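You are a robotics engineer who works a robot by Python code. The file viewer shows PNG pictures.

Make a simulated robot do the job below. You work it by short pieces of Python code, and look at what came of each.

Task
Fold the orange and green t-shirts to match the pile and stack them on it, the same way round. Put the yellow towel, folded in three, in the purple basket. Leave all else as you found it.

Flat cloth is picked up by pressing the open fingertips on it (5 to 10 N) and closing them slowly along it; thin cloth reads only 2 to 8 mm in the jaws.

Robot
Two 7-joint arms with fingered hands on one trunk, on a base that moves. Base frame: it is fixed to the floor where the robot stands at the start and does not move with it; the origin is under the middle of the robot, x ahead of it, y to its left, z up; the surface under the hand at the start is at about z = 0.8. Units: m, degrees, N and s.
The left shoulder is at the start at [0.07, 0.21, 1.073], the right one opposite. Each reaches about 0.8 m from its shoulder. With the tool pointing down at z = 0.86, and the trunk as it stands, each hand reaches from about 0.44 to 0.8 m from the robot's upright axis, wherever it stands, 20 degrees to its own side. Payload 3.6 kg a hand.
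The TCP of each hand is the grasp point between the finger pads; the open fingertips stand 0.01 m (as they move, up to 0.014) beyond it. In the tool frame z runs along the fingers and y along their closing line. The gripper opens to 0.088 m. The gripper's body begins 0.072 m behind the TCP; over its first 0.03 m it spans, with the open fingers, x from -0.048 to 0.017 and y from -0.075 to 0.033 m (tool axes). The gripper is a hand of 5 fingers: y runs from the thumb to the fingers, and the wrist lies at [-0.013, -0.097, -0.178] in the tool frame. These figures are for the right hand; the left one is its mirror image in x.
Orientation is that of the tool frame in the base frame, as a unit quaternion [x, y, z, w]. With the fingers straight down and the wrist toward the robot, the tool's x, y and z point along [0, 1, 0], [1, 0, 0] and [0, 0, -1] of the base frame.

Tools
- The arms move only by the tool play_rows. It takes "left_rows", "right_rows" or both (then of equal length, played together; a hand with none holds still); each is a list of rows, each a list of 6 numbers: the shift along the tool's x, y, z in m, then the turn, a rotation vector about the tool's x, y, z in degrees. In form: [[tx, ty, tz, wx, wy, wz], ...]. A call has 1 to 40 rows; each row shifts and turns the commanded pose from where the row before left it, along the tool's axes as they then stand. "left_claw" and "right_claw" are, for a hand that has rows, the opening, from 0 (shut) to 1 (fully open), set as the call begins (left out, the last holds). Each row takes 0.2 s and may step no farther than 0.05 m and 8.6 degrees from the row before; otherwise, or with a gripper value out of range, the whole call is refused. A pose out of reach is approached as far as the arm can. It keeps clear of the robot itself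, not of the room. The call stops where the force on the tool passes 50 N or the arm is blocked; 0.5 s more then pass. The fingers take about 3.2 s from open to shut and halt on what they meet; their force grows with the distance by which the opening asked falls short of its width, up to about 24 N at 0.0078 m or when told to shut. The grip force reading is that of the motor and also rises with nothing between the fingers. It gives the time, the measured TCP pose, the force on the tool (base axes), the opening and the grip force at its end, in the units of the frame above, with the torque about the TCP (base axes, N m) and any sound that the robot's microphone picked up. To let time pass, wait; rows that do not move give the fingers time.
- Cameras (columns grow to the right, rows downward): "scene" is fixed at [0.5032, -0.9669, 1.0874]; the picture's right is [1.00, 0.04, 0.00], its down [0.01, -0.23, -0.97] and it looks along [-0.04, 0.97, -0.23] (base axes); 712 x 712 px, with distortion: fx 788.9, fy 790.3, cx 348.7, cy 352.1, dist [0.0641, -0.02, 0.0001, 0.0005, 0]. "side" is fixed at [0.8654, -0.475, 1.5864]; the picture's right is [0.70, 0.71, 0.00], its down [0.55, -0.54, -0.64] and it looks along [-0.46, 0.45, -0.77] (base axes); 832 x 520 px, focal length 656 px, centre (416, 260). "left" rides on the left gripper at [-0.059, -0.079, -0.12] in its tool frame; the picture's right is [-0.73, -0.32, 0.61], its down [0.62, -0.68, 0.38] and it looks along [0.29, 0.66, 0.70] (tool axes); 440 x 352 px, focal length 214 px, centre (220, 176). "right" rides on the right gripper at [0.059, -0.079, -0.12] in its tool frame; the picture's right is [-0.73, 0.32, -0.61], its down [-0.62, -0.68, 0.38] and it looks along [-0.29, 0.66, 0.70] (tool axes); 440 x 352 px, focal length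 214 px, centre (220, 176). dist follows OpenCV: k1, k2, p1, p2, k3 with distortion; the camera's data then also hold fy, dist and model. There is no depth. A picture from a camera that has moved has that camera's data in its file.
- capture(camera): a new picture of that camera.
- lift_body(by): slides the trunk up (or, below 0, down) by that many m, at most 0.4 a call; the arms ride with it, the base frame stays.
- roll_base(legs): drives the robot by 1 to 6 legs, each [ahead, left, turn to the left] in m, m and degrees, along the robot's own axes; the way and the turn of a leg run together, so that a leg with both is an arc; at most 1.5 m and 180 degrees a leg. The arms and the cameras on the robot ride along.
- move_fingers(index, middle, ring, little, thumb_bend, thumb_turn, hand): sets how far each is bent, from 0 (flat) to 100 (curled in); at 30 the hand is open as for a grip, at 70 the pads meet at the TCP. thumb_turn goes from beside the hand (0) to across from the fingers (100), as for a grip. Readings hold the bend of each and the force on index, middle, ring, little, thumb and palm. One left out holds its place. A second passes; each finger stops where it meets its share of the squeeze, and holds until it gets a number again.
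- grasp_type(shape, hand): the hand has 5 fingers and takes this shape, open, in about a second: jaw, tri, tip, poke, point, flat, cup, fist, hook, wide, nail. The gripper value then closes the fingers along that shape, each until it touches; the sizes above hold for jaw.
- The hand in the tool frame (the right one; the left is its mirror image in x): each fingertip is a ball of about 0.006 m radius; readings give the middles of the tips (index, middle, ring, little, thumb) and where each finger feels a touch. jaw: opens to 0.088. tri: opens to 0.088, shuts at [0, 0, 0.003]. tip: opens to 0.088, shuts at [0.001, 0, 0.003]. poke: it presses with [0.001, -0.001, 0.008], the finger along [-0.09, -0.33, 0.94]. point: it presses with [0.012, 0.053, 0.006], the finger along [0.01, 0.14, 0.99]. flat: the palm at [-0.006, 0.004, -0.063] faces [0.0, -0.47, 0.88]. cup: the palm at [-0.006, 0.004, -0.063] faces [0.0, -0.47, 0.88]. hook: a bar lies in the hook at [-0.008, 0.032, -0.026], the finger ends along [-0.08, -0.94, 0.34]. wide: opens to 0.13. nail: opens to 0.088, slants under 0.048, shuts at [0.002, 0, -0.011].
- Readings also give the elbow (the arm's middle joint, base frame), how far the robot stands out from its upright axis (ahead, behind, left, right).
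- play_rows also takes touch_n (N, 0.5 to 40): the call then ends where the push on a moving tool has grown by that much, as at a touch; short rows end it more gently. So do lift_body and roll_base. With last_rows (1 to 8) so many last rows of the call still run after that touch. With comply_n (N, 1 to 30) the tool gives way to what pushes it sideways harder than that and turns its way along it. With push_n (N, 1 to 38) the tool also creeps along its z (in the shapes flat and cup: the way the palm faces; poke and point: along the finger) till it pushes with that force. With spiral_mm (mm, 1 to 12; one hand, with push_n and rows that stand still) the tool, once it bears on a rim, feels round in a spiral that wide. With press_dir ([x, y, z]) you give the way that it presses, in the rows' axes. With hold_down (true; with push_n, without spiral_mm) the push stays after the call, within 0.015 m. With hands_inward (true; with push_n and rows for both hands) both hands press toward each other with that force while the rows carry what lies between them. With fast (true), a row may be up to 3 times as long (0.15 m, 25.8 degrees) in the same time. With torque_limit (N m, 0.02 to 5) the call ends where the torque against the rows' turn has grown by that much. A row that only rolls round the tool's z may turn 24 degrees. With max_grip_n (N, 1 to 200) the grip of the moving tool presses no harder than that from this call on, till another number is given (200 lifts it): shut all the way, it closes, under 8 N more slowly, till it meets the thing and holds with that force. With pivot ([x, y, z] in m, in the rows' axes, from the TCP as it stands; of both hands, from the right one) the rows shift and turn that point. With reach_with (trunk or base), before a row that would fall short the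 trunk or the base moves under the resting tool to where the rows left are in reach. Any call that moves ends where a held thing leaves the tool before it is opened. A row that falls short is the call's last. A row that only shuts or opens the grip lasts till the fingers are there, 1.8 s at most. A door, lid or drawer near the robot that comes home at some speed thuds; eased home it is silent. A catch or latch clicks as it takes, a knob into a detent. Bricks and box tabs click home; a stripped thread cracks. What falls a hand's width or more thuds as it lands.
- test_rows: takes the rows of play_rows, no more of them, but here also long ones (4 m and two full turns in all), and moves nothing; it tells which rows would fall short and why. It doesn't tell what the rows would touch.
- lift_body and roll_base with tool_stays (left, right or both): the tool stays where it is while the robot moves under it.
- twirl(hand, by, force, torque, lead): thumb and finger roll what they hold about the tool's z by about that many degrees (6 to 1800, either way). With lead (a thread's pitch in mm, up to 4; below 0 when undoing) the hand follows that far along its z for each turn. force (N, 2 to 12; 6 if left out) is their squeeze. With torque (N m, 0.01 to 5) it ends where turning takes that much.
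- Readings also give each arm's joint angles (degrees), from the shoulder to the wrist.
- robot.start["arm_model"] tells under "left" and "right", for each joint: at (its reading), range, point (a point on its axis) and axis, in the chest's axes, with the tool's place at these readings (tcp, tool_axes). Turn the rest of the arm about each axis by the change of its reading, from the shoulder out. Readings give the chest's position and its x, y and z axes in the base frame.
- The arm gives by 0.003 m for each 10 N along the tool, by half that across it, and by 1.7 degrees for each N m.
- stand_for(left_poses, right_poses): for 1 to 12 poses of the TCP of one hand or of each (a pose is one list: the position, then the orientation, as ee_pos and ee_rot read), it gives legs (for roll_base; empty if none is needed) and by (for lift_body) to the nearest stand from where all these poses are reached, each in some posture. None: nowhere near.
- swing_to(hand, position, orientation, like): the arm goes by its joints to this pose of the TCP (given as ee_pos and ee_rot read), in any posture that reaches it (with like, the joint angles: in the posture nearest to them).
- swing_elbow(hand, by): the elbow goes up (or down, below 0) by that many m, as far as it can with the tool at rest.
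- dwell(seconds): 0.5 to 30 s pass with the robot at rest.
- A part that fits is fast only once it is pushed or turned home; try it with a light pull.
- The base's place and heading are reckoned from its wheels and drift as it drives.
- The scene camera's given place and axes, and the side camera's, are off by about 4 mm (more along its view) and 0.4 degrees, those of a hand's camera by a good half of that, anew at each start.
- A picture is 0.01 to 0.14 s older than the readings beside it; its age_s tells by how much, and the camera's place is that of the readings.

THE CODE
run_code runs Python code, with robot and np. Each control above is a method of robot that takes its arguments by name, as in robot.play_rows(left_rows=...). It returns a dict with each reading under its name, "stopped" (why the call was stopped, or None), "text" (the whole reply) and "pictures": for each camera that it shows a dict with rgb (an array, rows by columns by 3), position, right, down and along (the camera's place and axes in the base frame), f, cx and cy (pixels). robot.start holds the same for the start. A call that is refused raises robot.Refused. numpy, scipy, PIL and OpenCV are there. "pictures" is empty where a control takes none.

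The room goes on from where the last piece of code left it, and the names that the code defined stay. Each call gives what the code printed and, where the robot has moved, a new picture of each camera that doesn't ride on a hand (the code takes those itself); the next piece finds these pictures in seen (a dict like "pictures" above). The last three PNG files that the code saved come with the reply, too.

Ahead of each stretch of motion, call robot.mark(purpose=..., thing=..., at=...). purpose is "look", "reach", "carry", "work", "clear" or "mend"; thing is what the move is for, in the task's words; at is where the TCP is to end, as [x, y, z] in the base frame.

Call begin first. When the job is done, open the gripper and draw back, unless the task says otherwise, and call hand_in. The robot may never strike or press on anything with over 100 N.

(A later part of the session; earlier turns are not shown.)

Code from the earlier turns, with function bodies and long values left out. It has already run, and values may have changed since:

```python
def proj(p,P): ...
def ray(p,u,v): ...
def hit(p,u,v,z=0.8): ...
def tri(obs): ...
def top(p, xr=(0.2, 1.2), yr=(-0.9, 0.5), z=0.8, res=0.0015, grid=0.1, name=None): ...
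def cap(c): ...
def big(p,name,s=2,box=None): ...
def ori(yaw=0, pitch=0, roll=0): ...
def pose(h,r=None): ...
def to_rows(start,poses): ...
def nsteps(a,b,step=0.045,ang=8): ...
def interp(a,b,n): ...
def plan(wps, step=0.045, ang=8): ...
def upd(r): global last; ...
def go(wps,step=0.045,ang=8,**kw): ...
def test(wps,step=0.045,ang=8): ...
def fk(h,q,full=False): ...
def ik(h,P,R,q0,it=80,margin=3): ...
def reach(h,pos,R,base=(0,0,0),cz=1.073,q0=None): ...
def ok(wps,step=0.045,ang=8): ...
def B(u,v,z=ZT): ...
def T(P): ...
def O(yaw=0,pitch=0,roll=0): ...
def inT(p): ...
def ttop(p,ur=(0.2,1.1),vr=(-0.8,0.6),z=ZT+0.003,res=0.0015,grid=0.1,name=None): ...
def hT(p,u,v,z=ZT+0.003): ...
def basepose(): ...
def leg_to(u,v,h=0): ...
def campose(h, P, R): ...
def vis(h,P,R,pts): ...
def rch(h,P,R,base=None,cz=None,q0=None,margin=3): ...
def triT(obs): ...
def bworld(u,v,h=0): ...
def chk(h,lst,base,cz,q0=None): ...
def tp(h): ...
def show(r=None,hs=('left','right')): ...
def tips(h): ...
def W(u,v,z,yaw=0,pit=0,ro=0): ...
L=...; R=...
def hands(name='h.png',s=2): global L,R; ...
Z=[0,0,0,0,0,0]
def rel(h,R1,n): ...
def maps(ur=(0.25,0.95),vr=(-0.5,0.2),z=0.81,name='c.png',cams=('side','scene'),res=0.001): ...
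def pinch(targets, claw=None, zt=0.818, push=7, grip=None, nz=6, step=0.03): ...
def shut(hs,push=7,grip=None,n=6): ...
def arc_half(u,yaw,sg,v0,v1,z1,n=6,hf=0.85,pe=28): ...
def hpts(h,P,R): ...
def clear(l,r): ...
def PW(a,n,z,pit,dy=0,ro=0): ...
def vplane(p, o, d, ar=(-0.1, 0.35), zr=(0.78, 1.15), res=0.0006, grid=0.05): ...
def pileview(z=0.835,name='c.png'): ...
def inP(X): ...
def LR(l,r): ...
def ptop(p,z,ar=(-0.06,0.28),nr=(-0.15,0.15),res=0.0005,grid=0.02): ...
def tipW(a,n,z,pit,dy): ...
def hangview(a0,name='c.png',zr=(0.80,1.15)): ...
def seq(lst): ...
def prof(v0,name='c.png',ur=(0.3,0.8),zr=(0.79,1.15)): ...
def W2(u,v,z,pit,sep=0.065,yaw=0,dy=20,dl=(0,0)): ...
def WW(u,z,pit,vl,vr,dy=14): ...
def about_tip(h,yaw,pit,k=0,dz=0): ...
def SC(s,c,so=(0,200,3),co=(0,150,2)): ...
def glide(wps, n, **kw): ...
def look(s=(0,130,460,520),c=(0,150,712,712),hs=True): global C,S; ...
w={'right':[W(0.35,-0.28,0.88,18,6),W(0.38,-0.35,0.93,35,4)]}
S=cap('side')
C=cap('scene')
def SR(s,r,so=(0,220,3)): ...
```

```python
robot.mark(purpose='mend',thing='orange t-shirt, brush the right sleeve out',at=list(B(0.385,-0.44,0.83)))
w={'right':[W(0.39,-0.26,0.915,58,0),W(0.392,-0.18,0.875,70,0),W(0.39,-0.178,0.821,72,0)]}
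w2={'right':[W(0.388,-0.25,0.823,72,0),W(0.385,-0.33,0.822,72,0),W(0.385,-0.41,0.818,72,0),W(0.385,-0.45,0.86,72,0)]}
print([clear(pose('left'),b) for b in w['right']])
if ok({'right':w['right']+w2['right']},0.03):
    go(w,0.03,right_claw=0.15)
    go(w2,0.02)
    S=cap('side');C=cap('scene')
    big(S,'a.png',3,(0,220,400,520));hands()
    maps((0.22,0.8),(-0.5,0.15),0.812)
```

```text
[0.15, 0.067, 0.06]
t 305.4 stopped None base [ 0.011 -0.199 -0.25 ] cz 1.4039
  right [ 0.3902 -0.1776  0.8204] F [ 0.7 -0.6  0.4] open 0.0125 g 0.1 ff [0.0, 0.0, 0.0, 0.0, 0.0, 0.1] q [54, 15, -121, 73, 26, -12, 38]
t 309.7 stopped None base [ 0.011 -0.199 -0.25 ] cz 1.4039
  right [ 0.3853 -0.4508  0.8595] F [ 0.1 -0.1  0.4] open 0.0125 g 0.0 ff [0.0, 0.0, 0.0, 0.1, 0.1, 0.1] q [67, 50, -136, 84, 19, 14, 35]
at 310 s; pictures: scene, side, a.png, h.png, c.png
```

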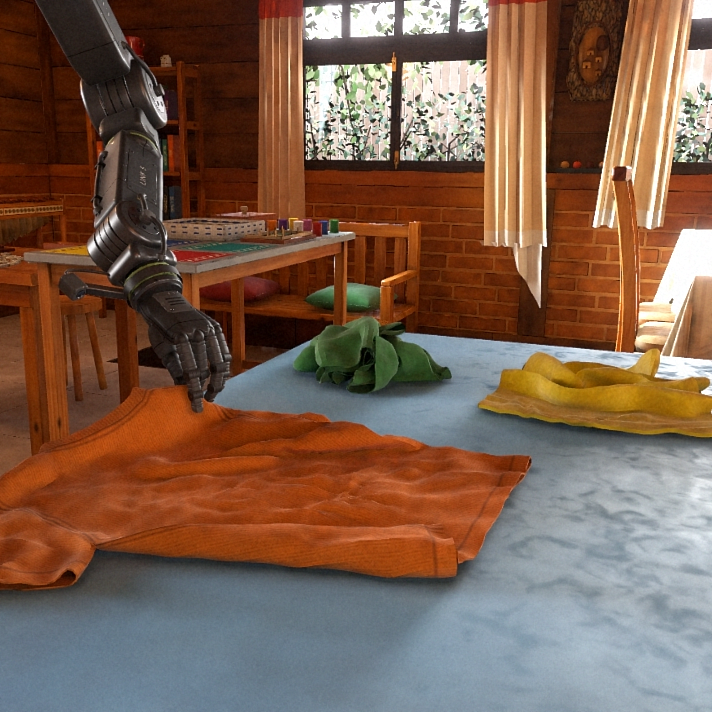

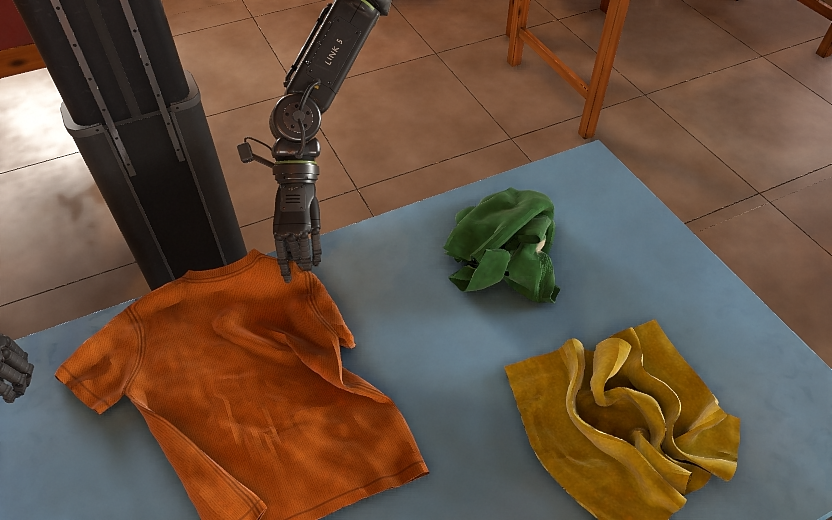

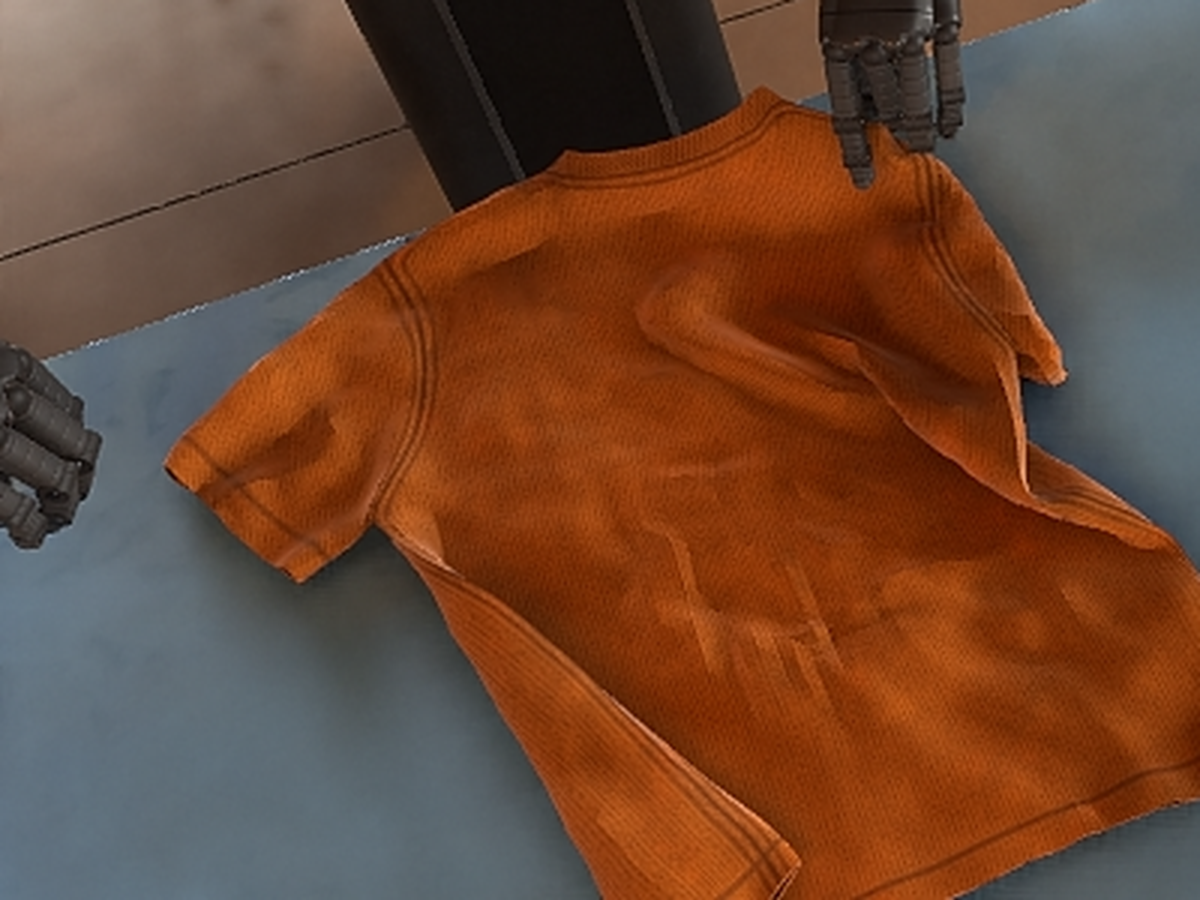

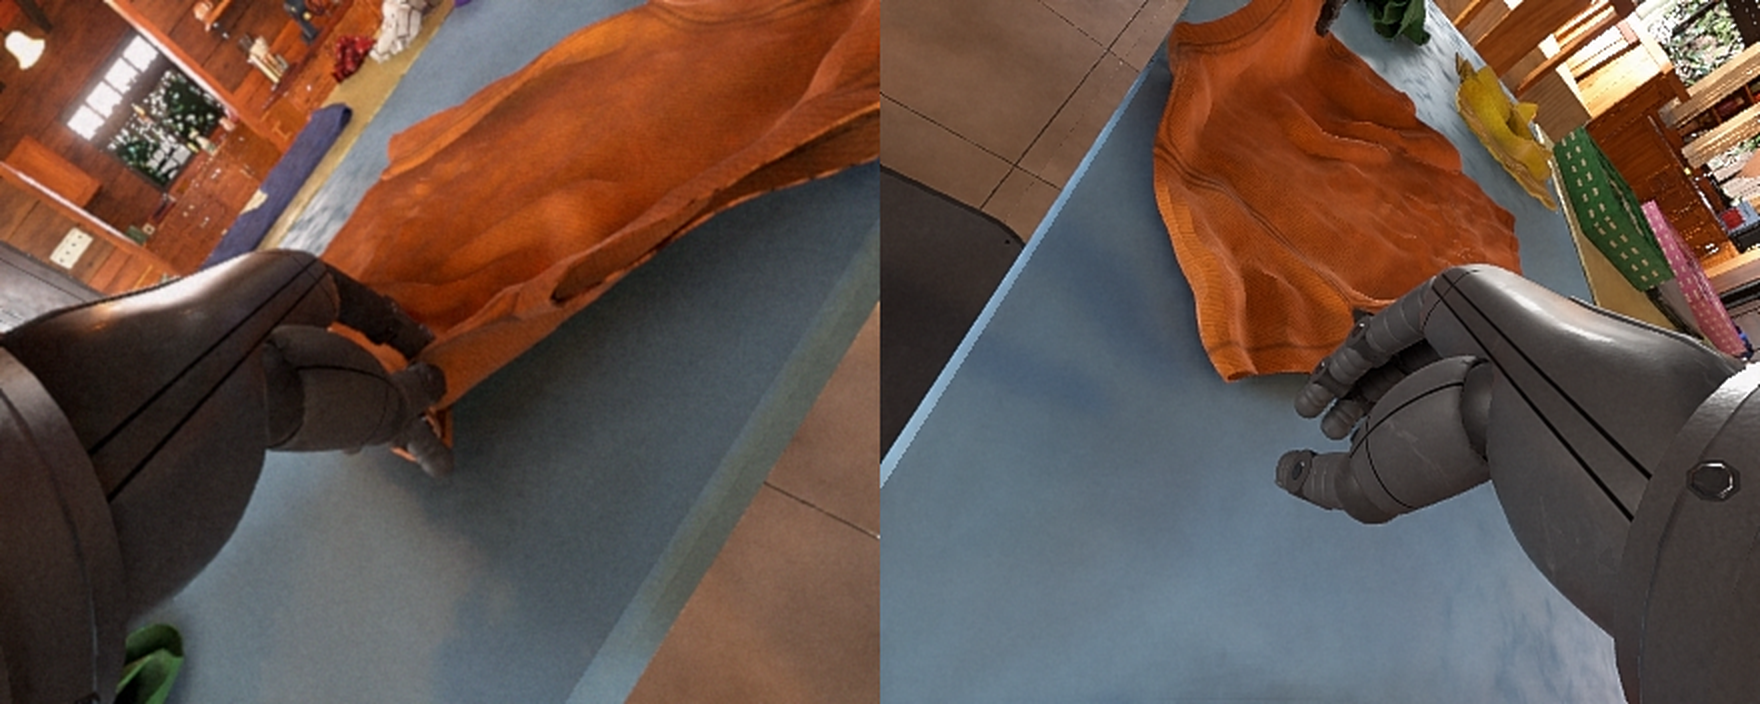

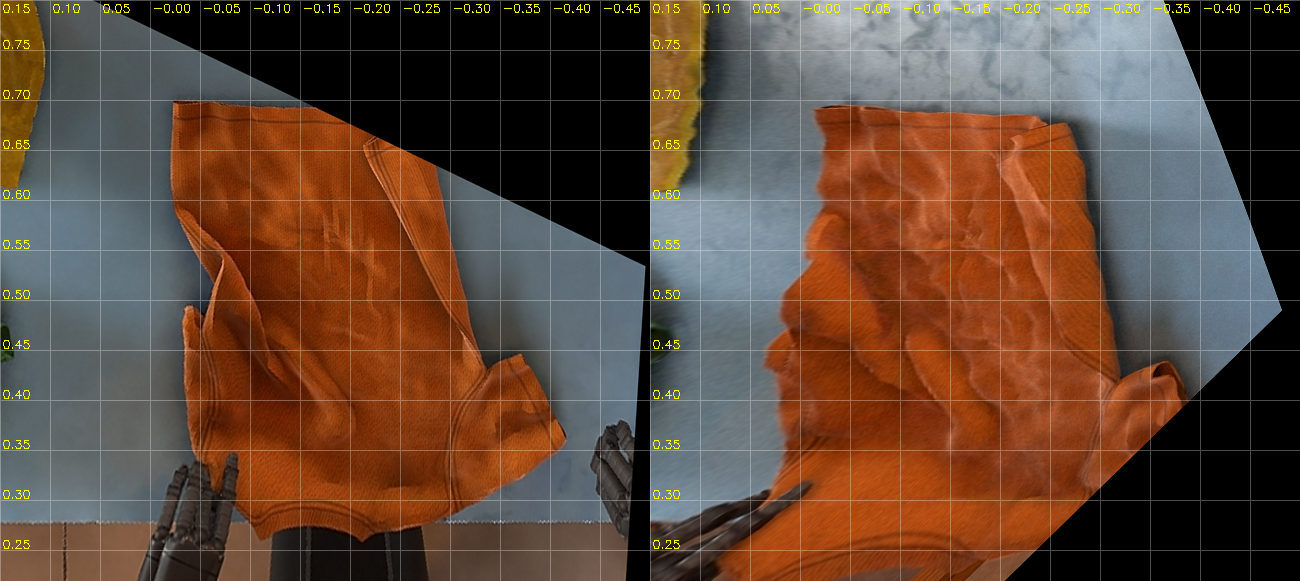

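```python
robot.mark(purpose='mend',thing='orange t-shirt, draw the left shoulder flat',at=list(B(0.285,-0.015,0.83)))
w={'left':[W(0.34,-0.035,0.90,-25,8),W(0.325,-0.005,0.91,-25,6),W(0.295,-0.012,0.865,-25,4),W(0.283,-0.018,0.83,-25,4)]}
if ok(w,0.025):
    go(w,0.025)
    S=cap('side');C=cap('scene')
    big(S,'a.png',3,(40,200,460,520));hands()
    maps((0.22,0.8),(-0.5,0.15),0.812)
```

```text
t 312.3 stopped None base [ 0.011 -0.199 -0.25 ] cz 1.4035
  left [ 0.2827 -0.0179  0.8294] F [-0.6 -0.6 -0.5] open 0.011 g 13.9 ff [0.0, 0.0, 0.1, 0.1, 0.1, 0.0] q [-5, 51, -64, 103, -34, -30, 78]
at 312 s; pictures: scene, side, a.png, h.png, c.png
```

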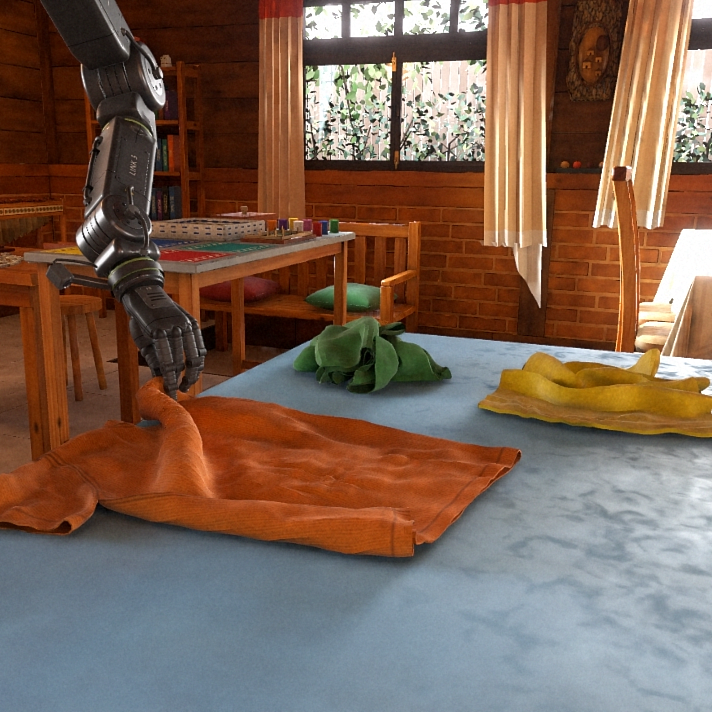

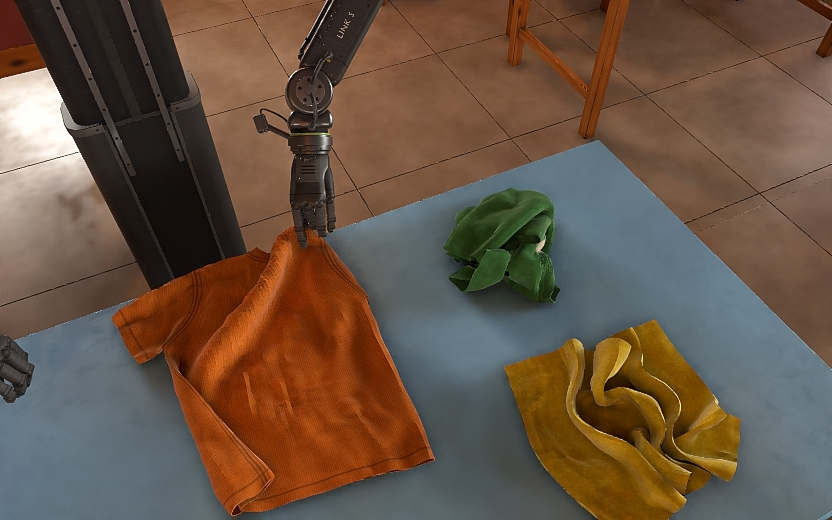

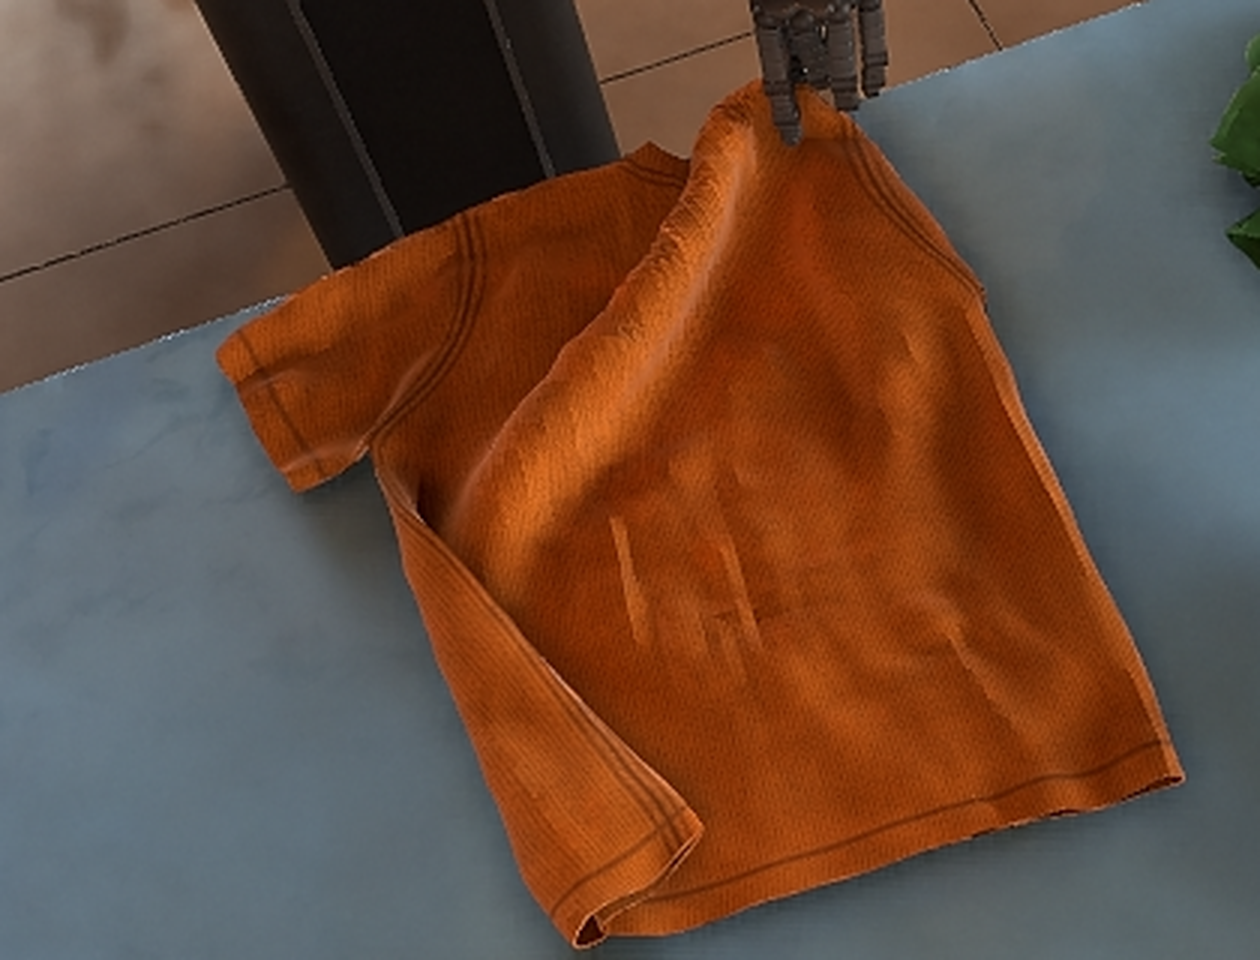

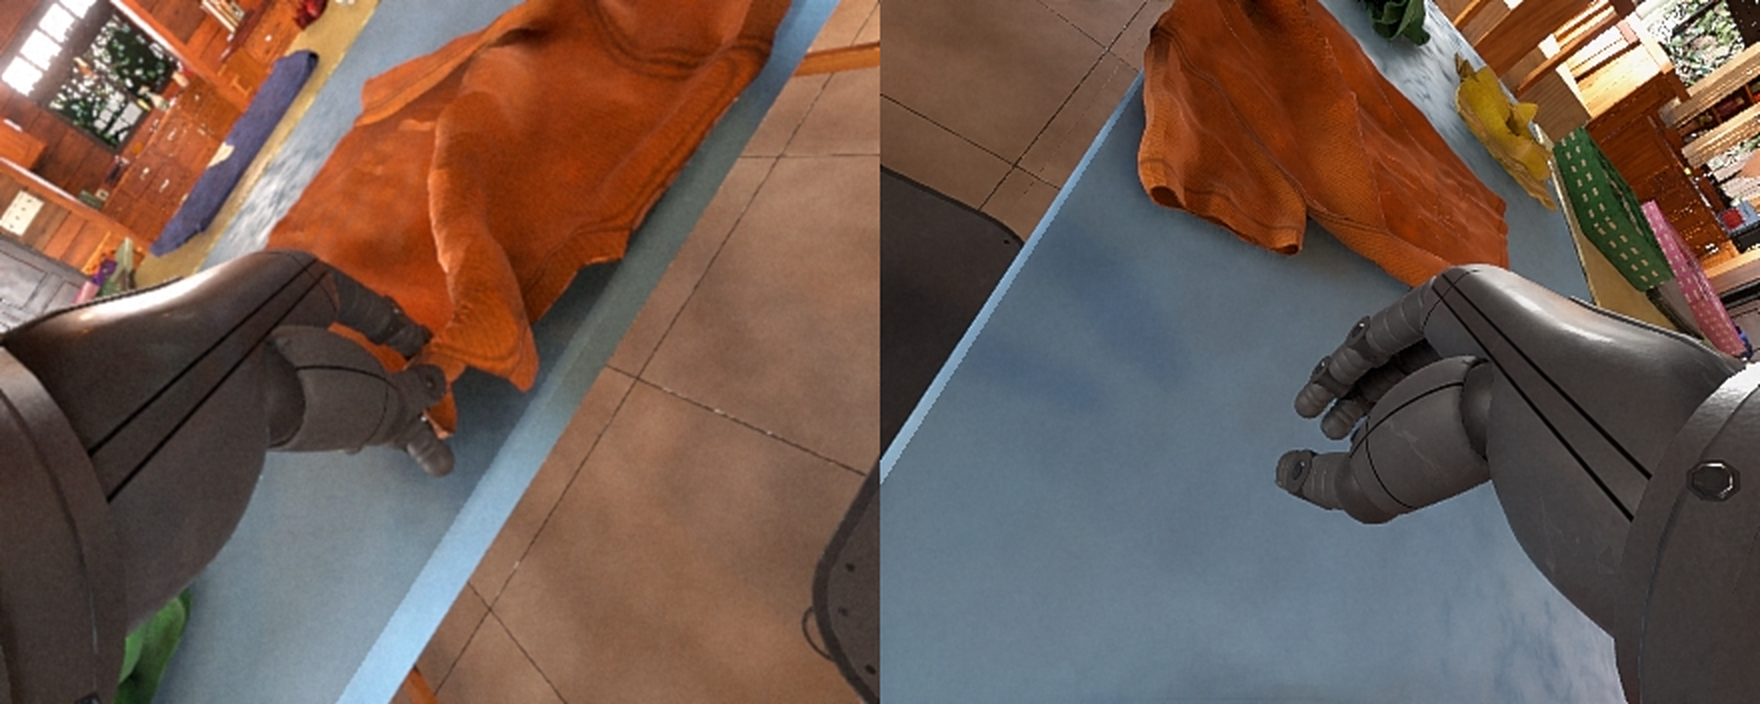

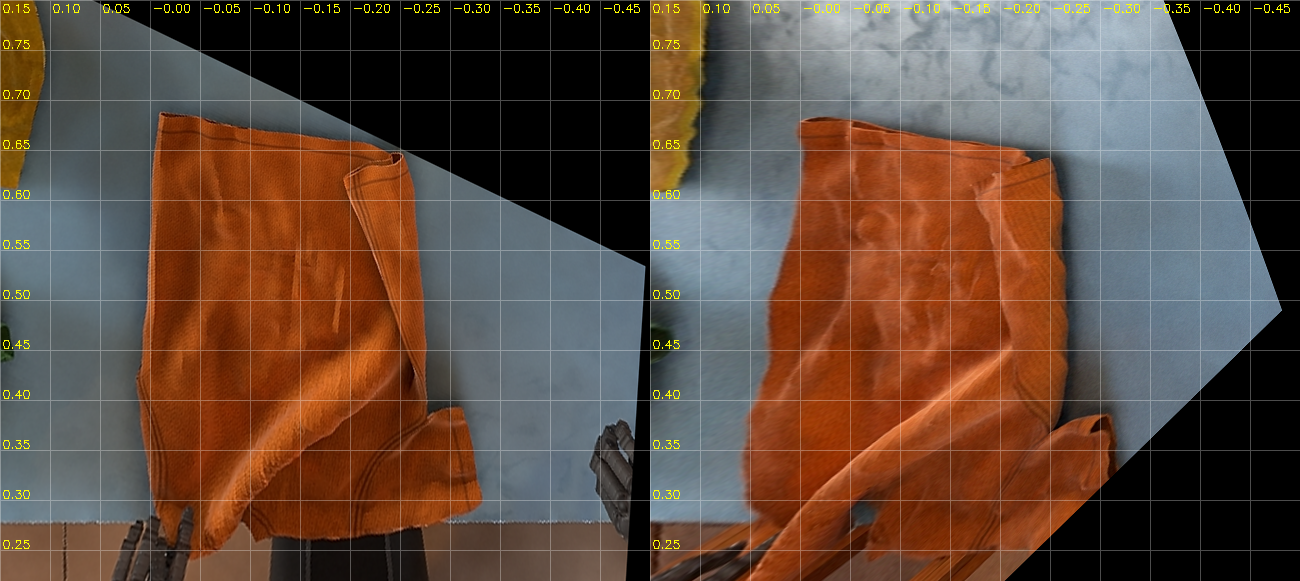

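```python
robot.mark(purpose='mend',thing='orange t-shirt, right shoulder seam',at=list(B(0.306,-0.20,0.815)))
w={'right':[W(0.34,-0.30,0.885,40,2),W(0.308,-0.205,0.86,16,2),W(0.306,-0.20,0.816,14,2)]}
print([clear(pose('left'),b) for b in w['right']])
if ok(w,0.03):
    go(w,0.03,right_claw=0.35)
    print(tips('right'))
    S=cap('side');C=cap('scene')
    big(S,'a.png',3,(40,200,460,520));hands()
```

```text
[0.23, 0.101, 0.089]
t 316.2 stopped None base [ 0.011 -0.199 -0.25 ] cz 1.4039
  right [ 0.3065 -0.1994  0.8155] F [ 0.9 -0.4  0.6] open 0.0286 g 0.0 ff [0.1, 0.0, 0.0, 0.0, 0.1, 0.1] q [7, 20, -77, 90, -28, -57, 78]
[[ 0.3254 -0.1895  0.8127]
 [ 0.3288 -0.2029  0.813 ]
 [ 0.3329 -0.2161  0.8154]
 [ 0.3376 -0.2283  0.8262]
 [ 0.2851 -0.2047  0.8119]]
at 316 s; pictures: scene, side, a.png, h.png
```

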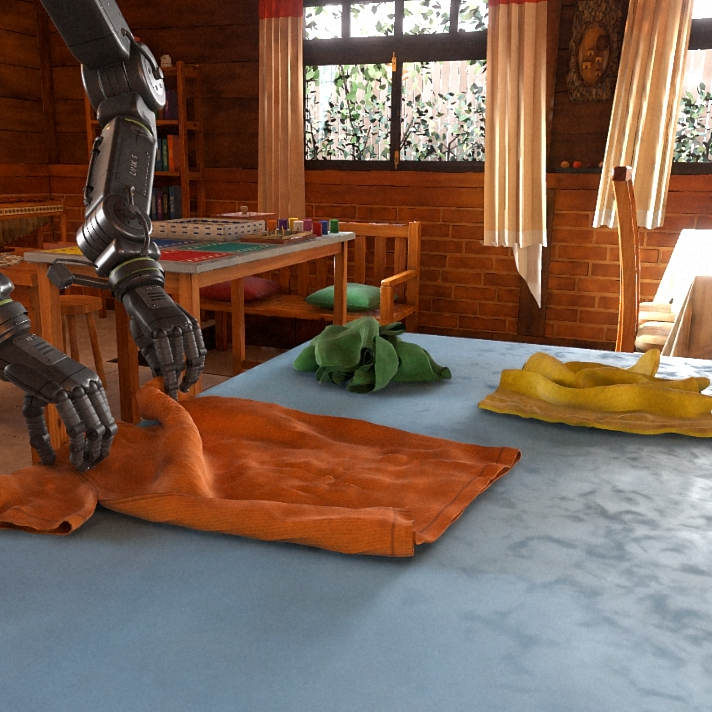

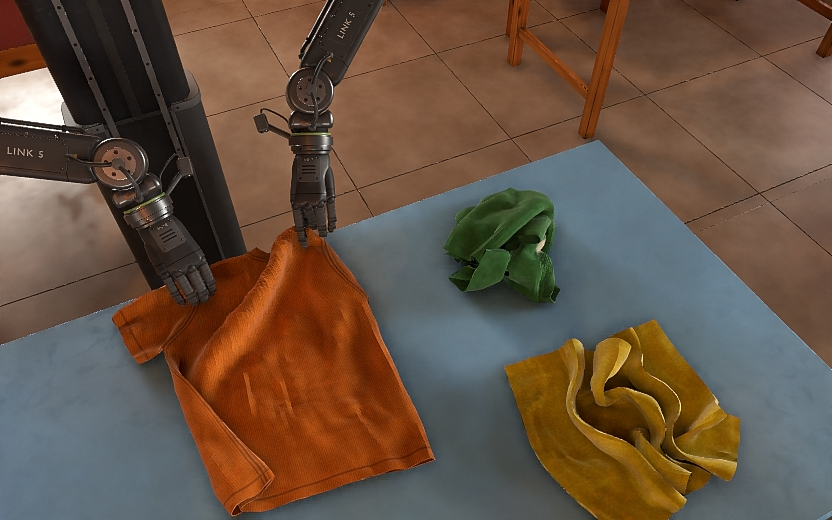

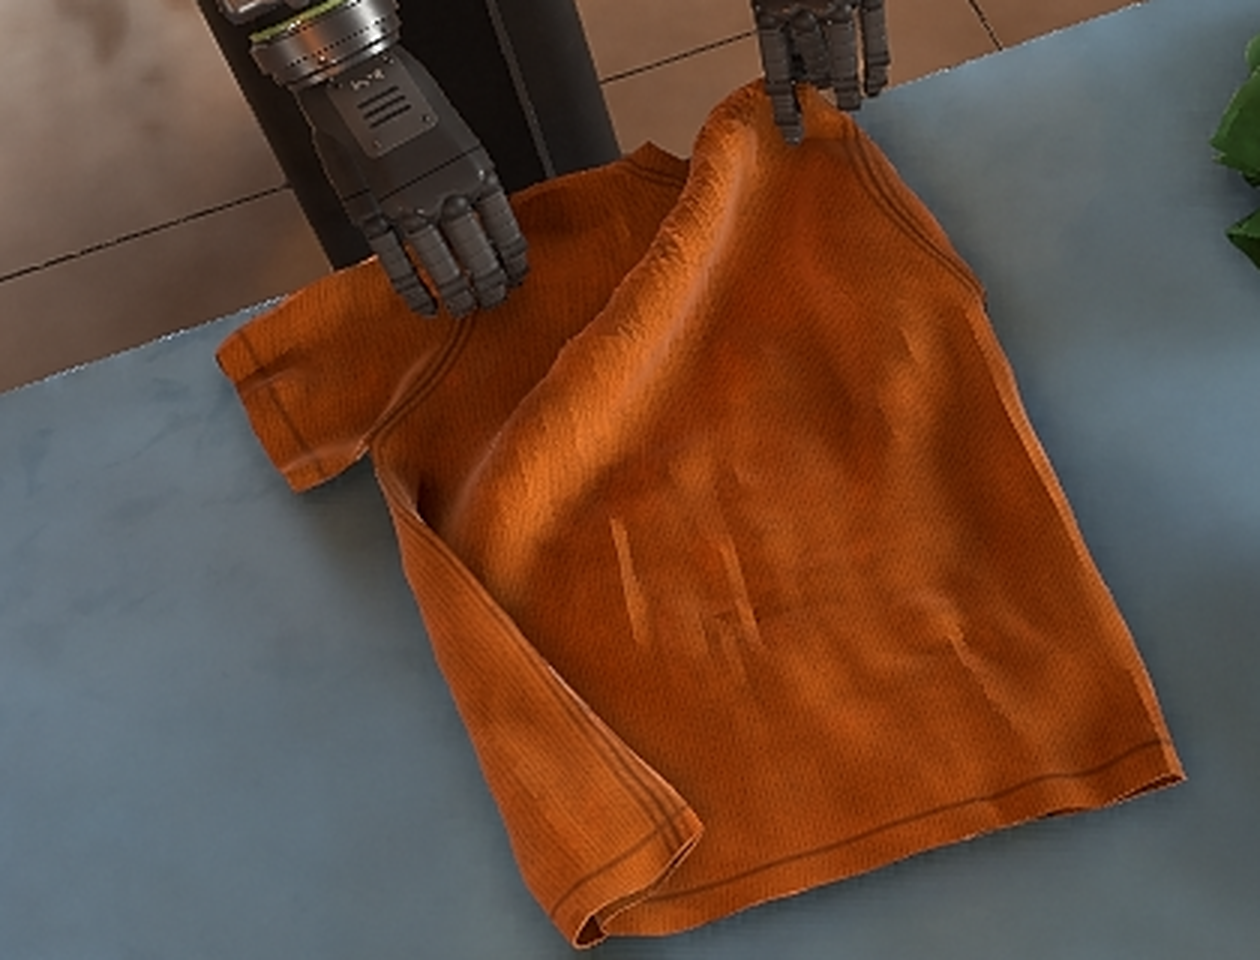

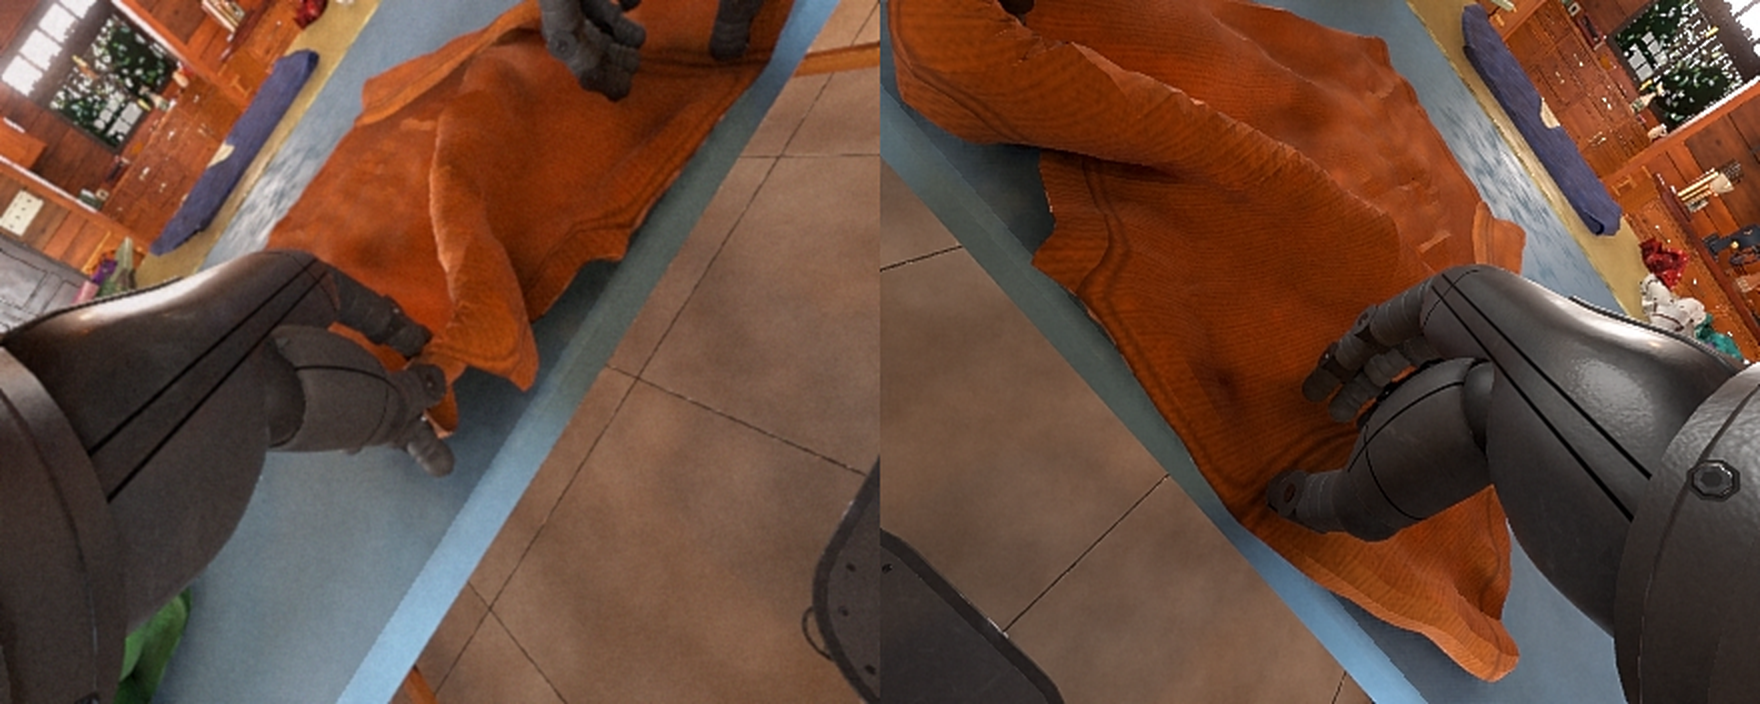

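```python
upd(robot.play_rows(right_rows=[Z]*5,push_n=7));show(hs=('right',))
shut(['right'],grip=12)
robot.mark(purpose='mend',thing='orange t-shirt, hang by both shoulders',at=list(B(0.66,-0.04,1.29)))
w={'left':[W(0.31,-0.02,0.87,-27,6),W(0.42,-0.025,1.0,-36,12)],'right':[W(0.325,-0.24,0.87,16,6),W(0.43,-0.30,1.0,24,12)]}
if ok(w,0.035):
    go(w,0.035);hands()
```

```text
t 317.6 stopped None base [ 0.011 -0.199 -0.25 ] cz 1.4039
  right [ 0.306  -0.1997  0.8118] F [-0.3 -0.   6.5] open 0.0306 g 0.1 ff [0.1, 0.0, 0.0, 0.1, 0.1, 0.0] q [7, 20, -76, 88, -28, -56, 78]
t 320.6 stopped None base [ 0.011 -0.199 -0.25 ] cz 1.4039
  right [ 0.3055 -0.1995  0.8119] F [-1.   0.3  6.8] open 0.0 g 11.9 ff [0.1, 0.0, 0.0, 0.0, 0.1, 0.0] q [7, 20, -76, 88, -28, -56, 78]
t 323.0 stopped stopped in row 9 (left hand): the held thing left the tool; the commanded pose is now the measured one base [ 0.011 -0.199 -0.25 ] cz 1.4035
  left [ 0.4214 -0.0258  0.9995] F [ 0.3 -1.1 -0.9] open 0.0068 g 0.0 ff [0.1, 0.0, 0.1, 0.1, 0.0, 0.0] q [29, 65, -73, 120, 10, -29, 50]
  right [ 0.4309 -0.2997  0.9989] F [ 0.1 -0.9  0.1] open 0.0 g 11.5 ff [0.0, 0.1, 0.0, 0.0, 0.0, 0.0] q [26, 49, -70, 121, -1, -52, 60]
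at 324 s; pictures: scene, side, h.png
```

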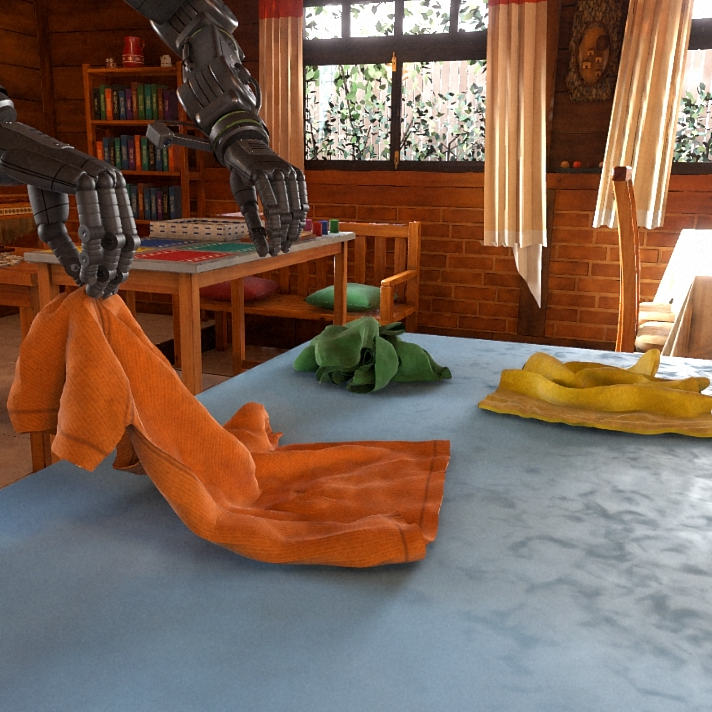

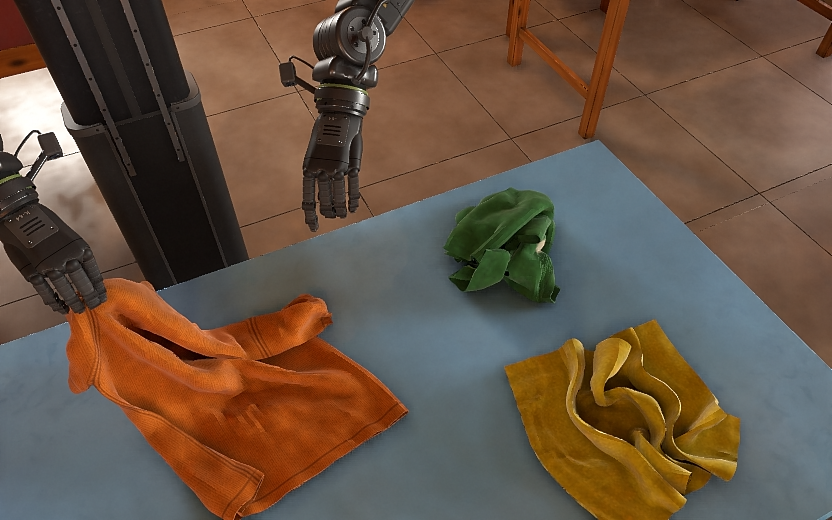

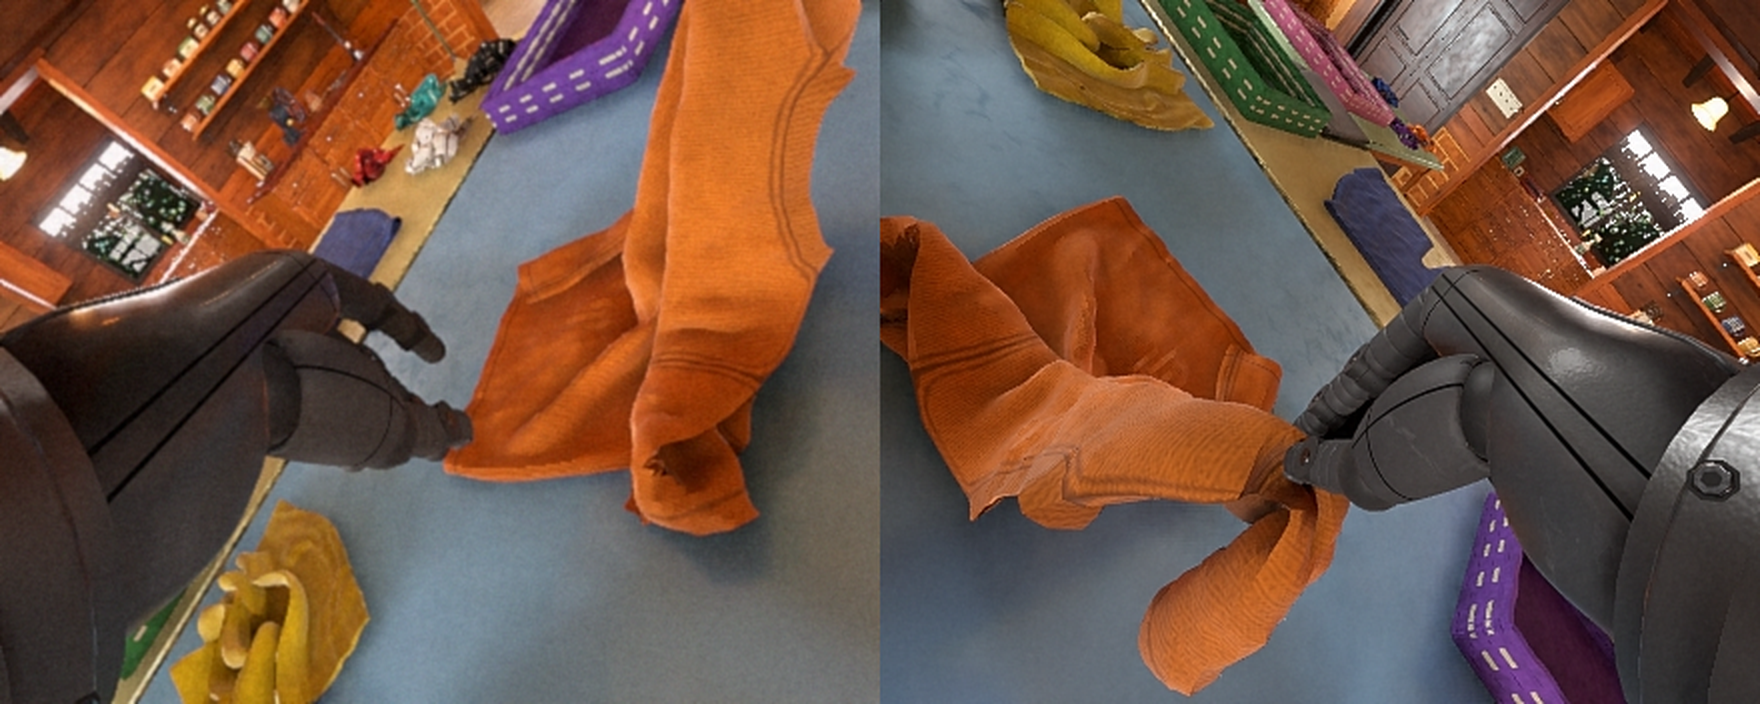

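```python
S=cap('side');C=cap('scene')
big(S,'a.png',3,(40,200,460,520))
maps((0.22,0.8),(-0.5,0.15),0.815)
def SL(s,l,so=(40,200,3)):
    return triT([(S,s[0]/so[2]+so[0],s[1]/so[2]+so[1]),(L,l[0]/2,l[1]/2)])
print(LR((828,255),(972,518)),LR((760,372),(912,368)),LR((648,365),(1045,335)))
```

```text
(array([ 0.3874, -0.2411,  0.8257]), array([0., 0.])) (array([ 0.4005, -0.1538,  0.8255]), array([0., 0.])) (array([ 0.4732, -0.1511,  0.8193]), array([0.0015, 0.0015]))
at 325 s; pictures: a.png, c.png
```

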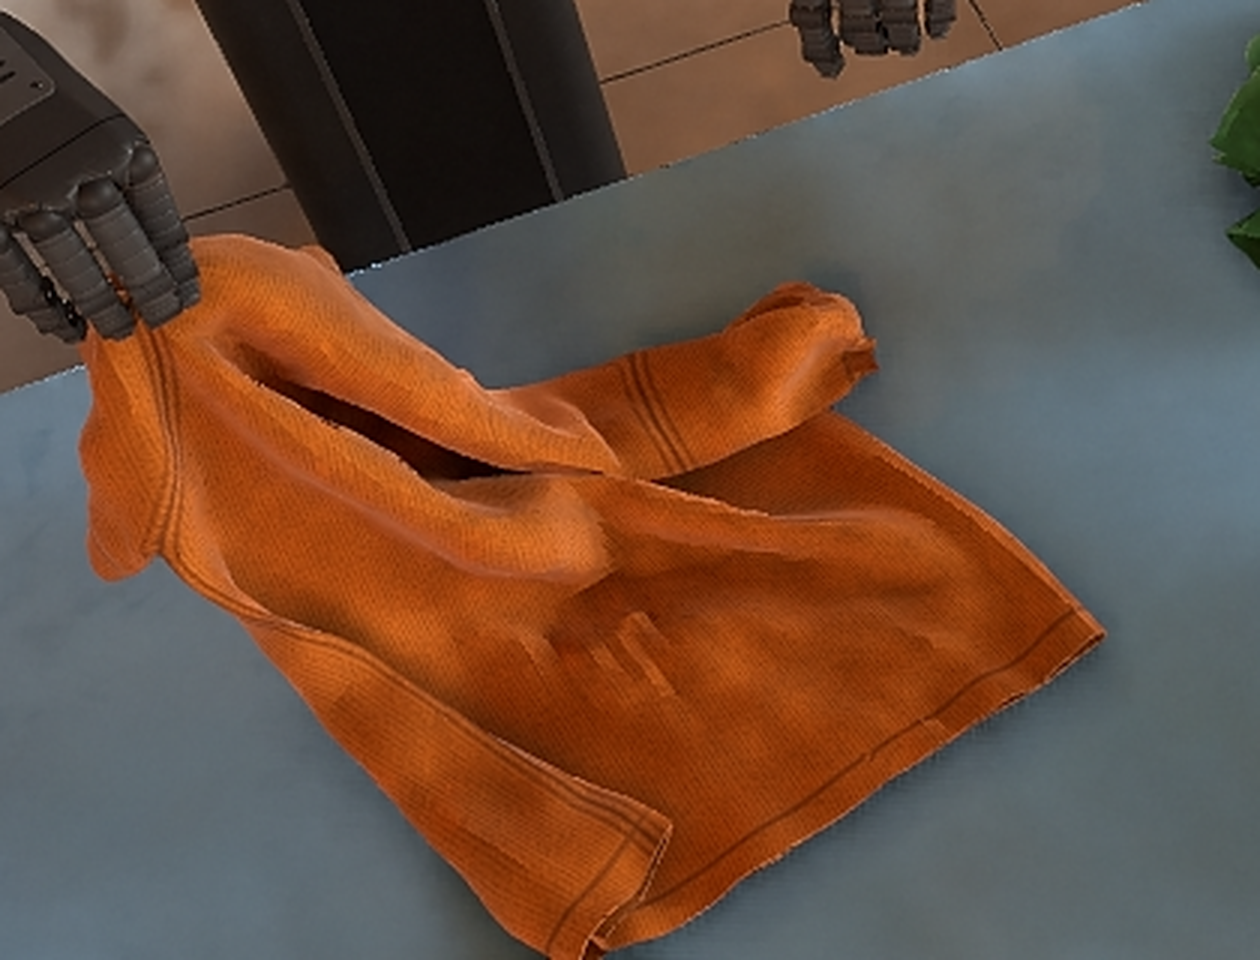

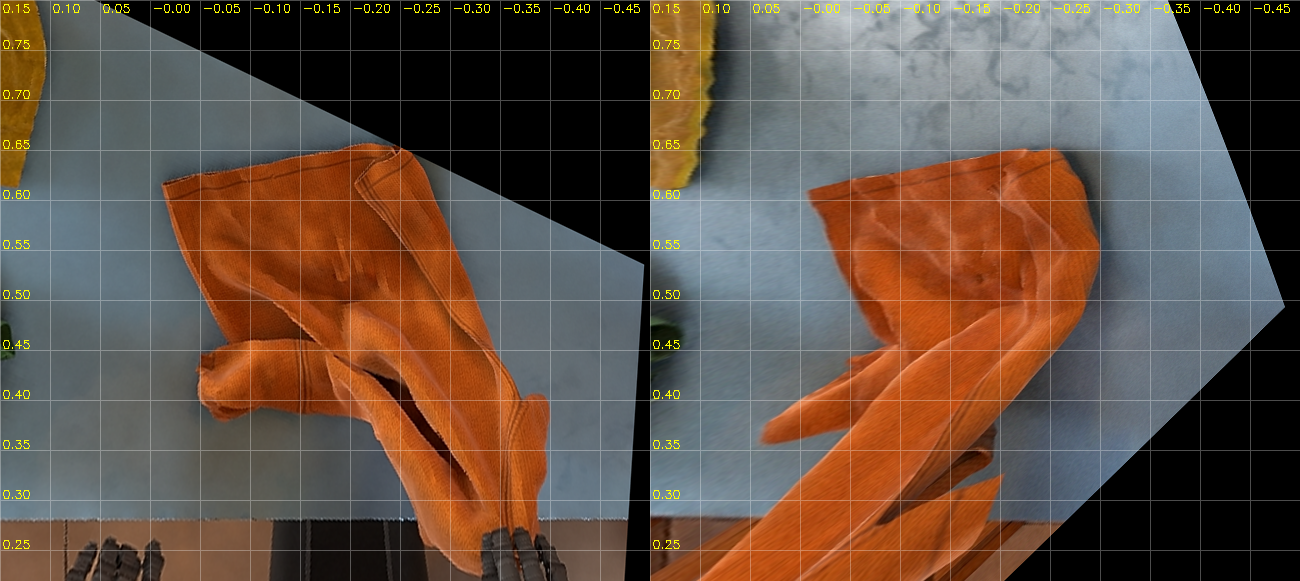

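```python
robot.mark(purpose='mend',thing='orange t-shirt, left sleeve',at=list(B(0.422,-0.072,0.818)))
w={'left':[W(0.42,-0.05,0.94,-24,6),W(0.42,-0.068,0.885,-14,2)]}
if ok(w,0.02):
    go(w,0.02,left_claw=0.42)
    print(tips('left'))
    S=cap('side');C=cap('scene')
    big(S,'a.png',4,(200,200,420,400));hands()
```

```text
t 326.6 stopped None base [ 0.011 -0.199 -0.25 ] cz 1.4036
  left [ 0.4197 -0.0688  0.885 ] F [-0.1 -0.9 -1. ] open 0.0374 g 0.1 ff [0.1, 0.0, 0.0, 0.0, 0.0, 0.0] q [19, 42, -70, 102, -4, -49, 66]
[[ 0.4422 -0.0788  0.8827]
 [ 0.4451 -0.0661  0.882 ]
 [ 0.4485 -0.0525  0.8856]
 [ 0.454  -0.0409  0.8959]
 [ 0.3954 -0.0623  0.8818]]
at 327 s; pictures: scene, side, a.png, h.png
```

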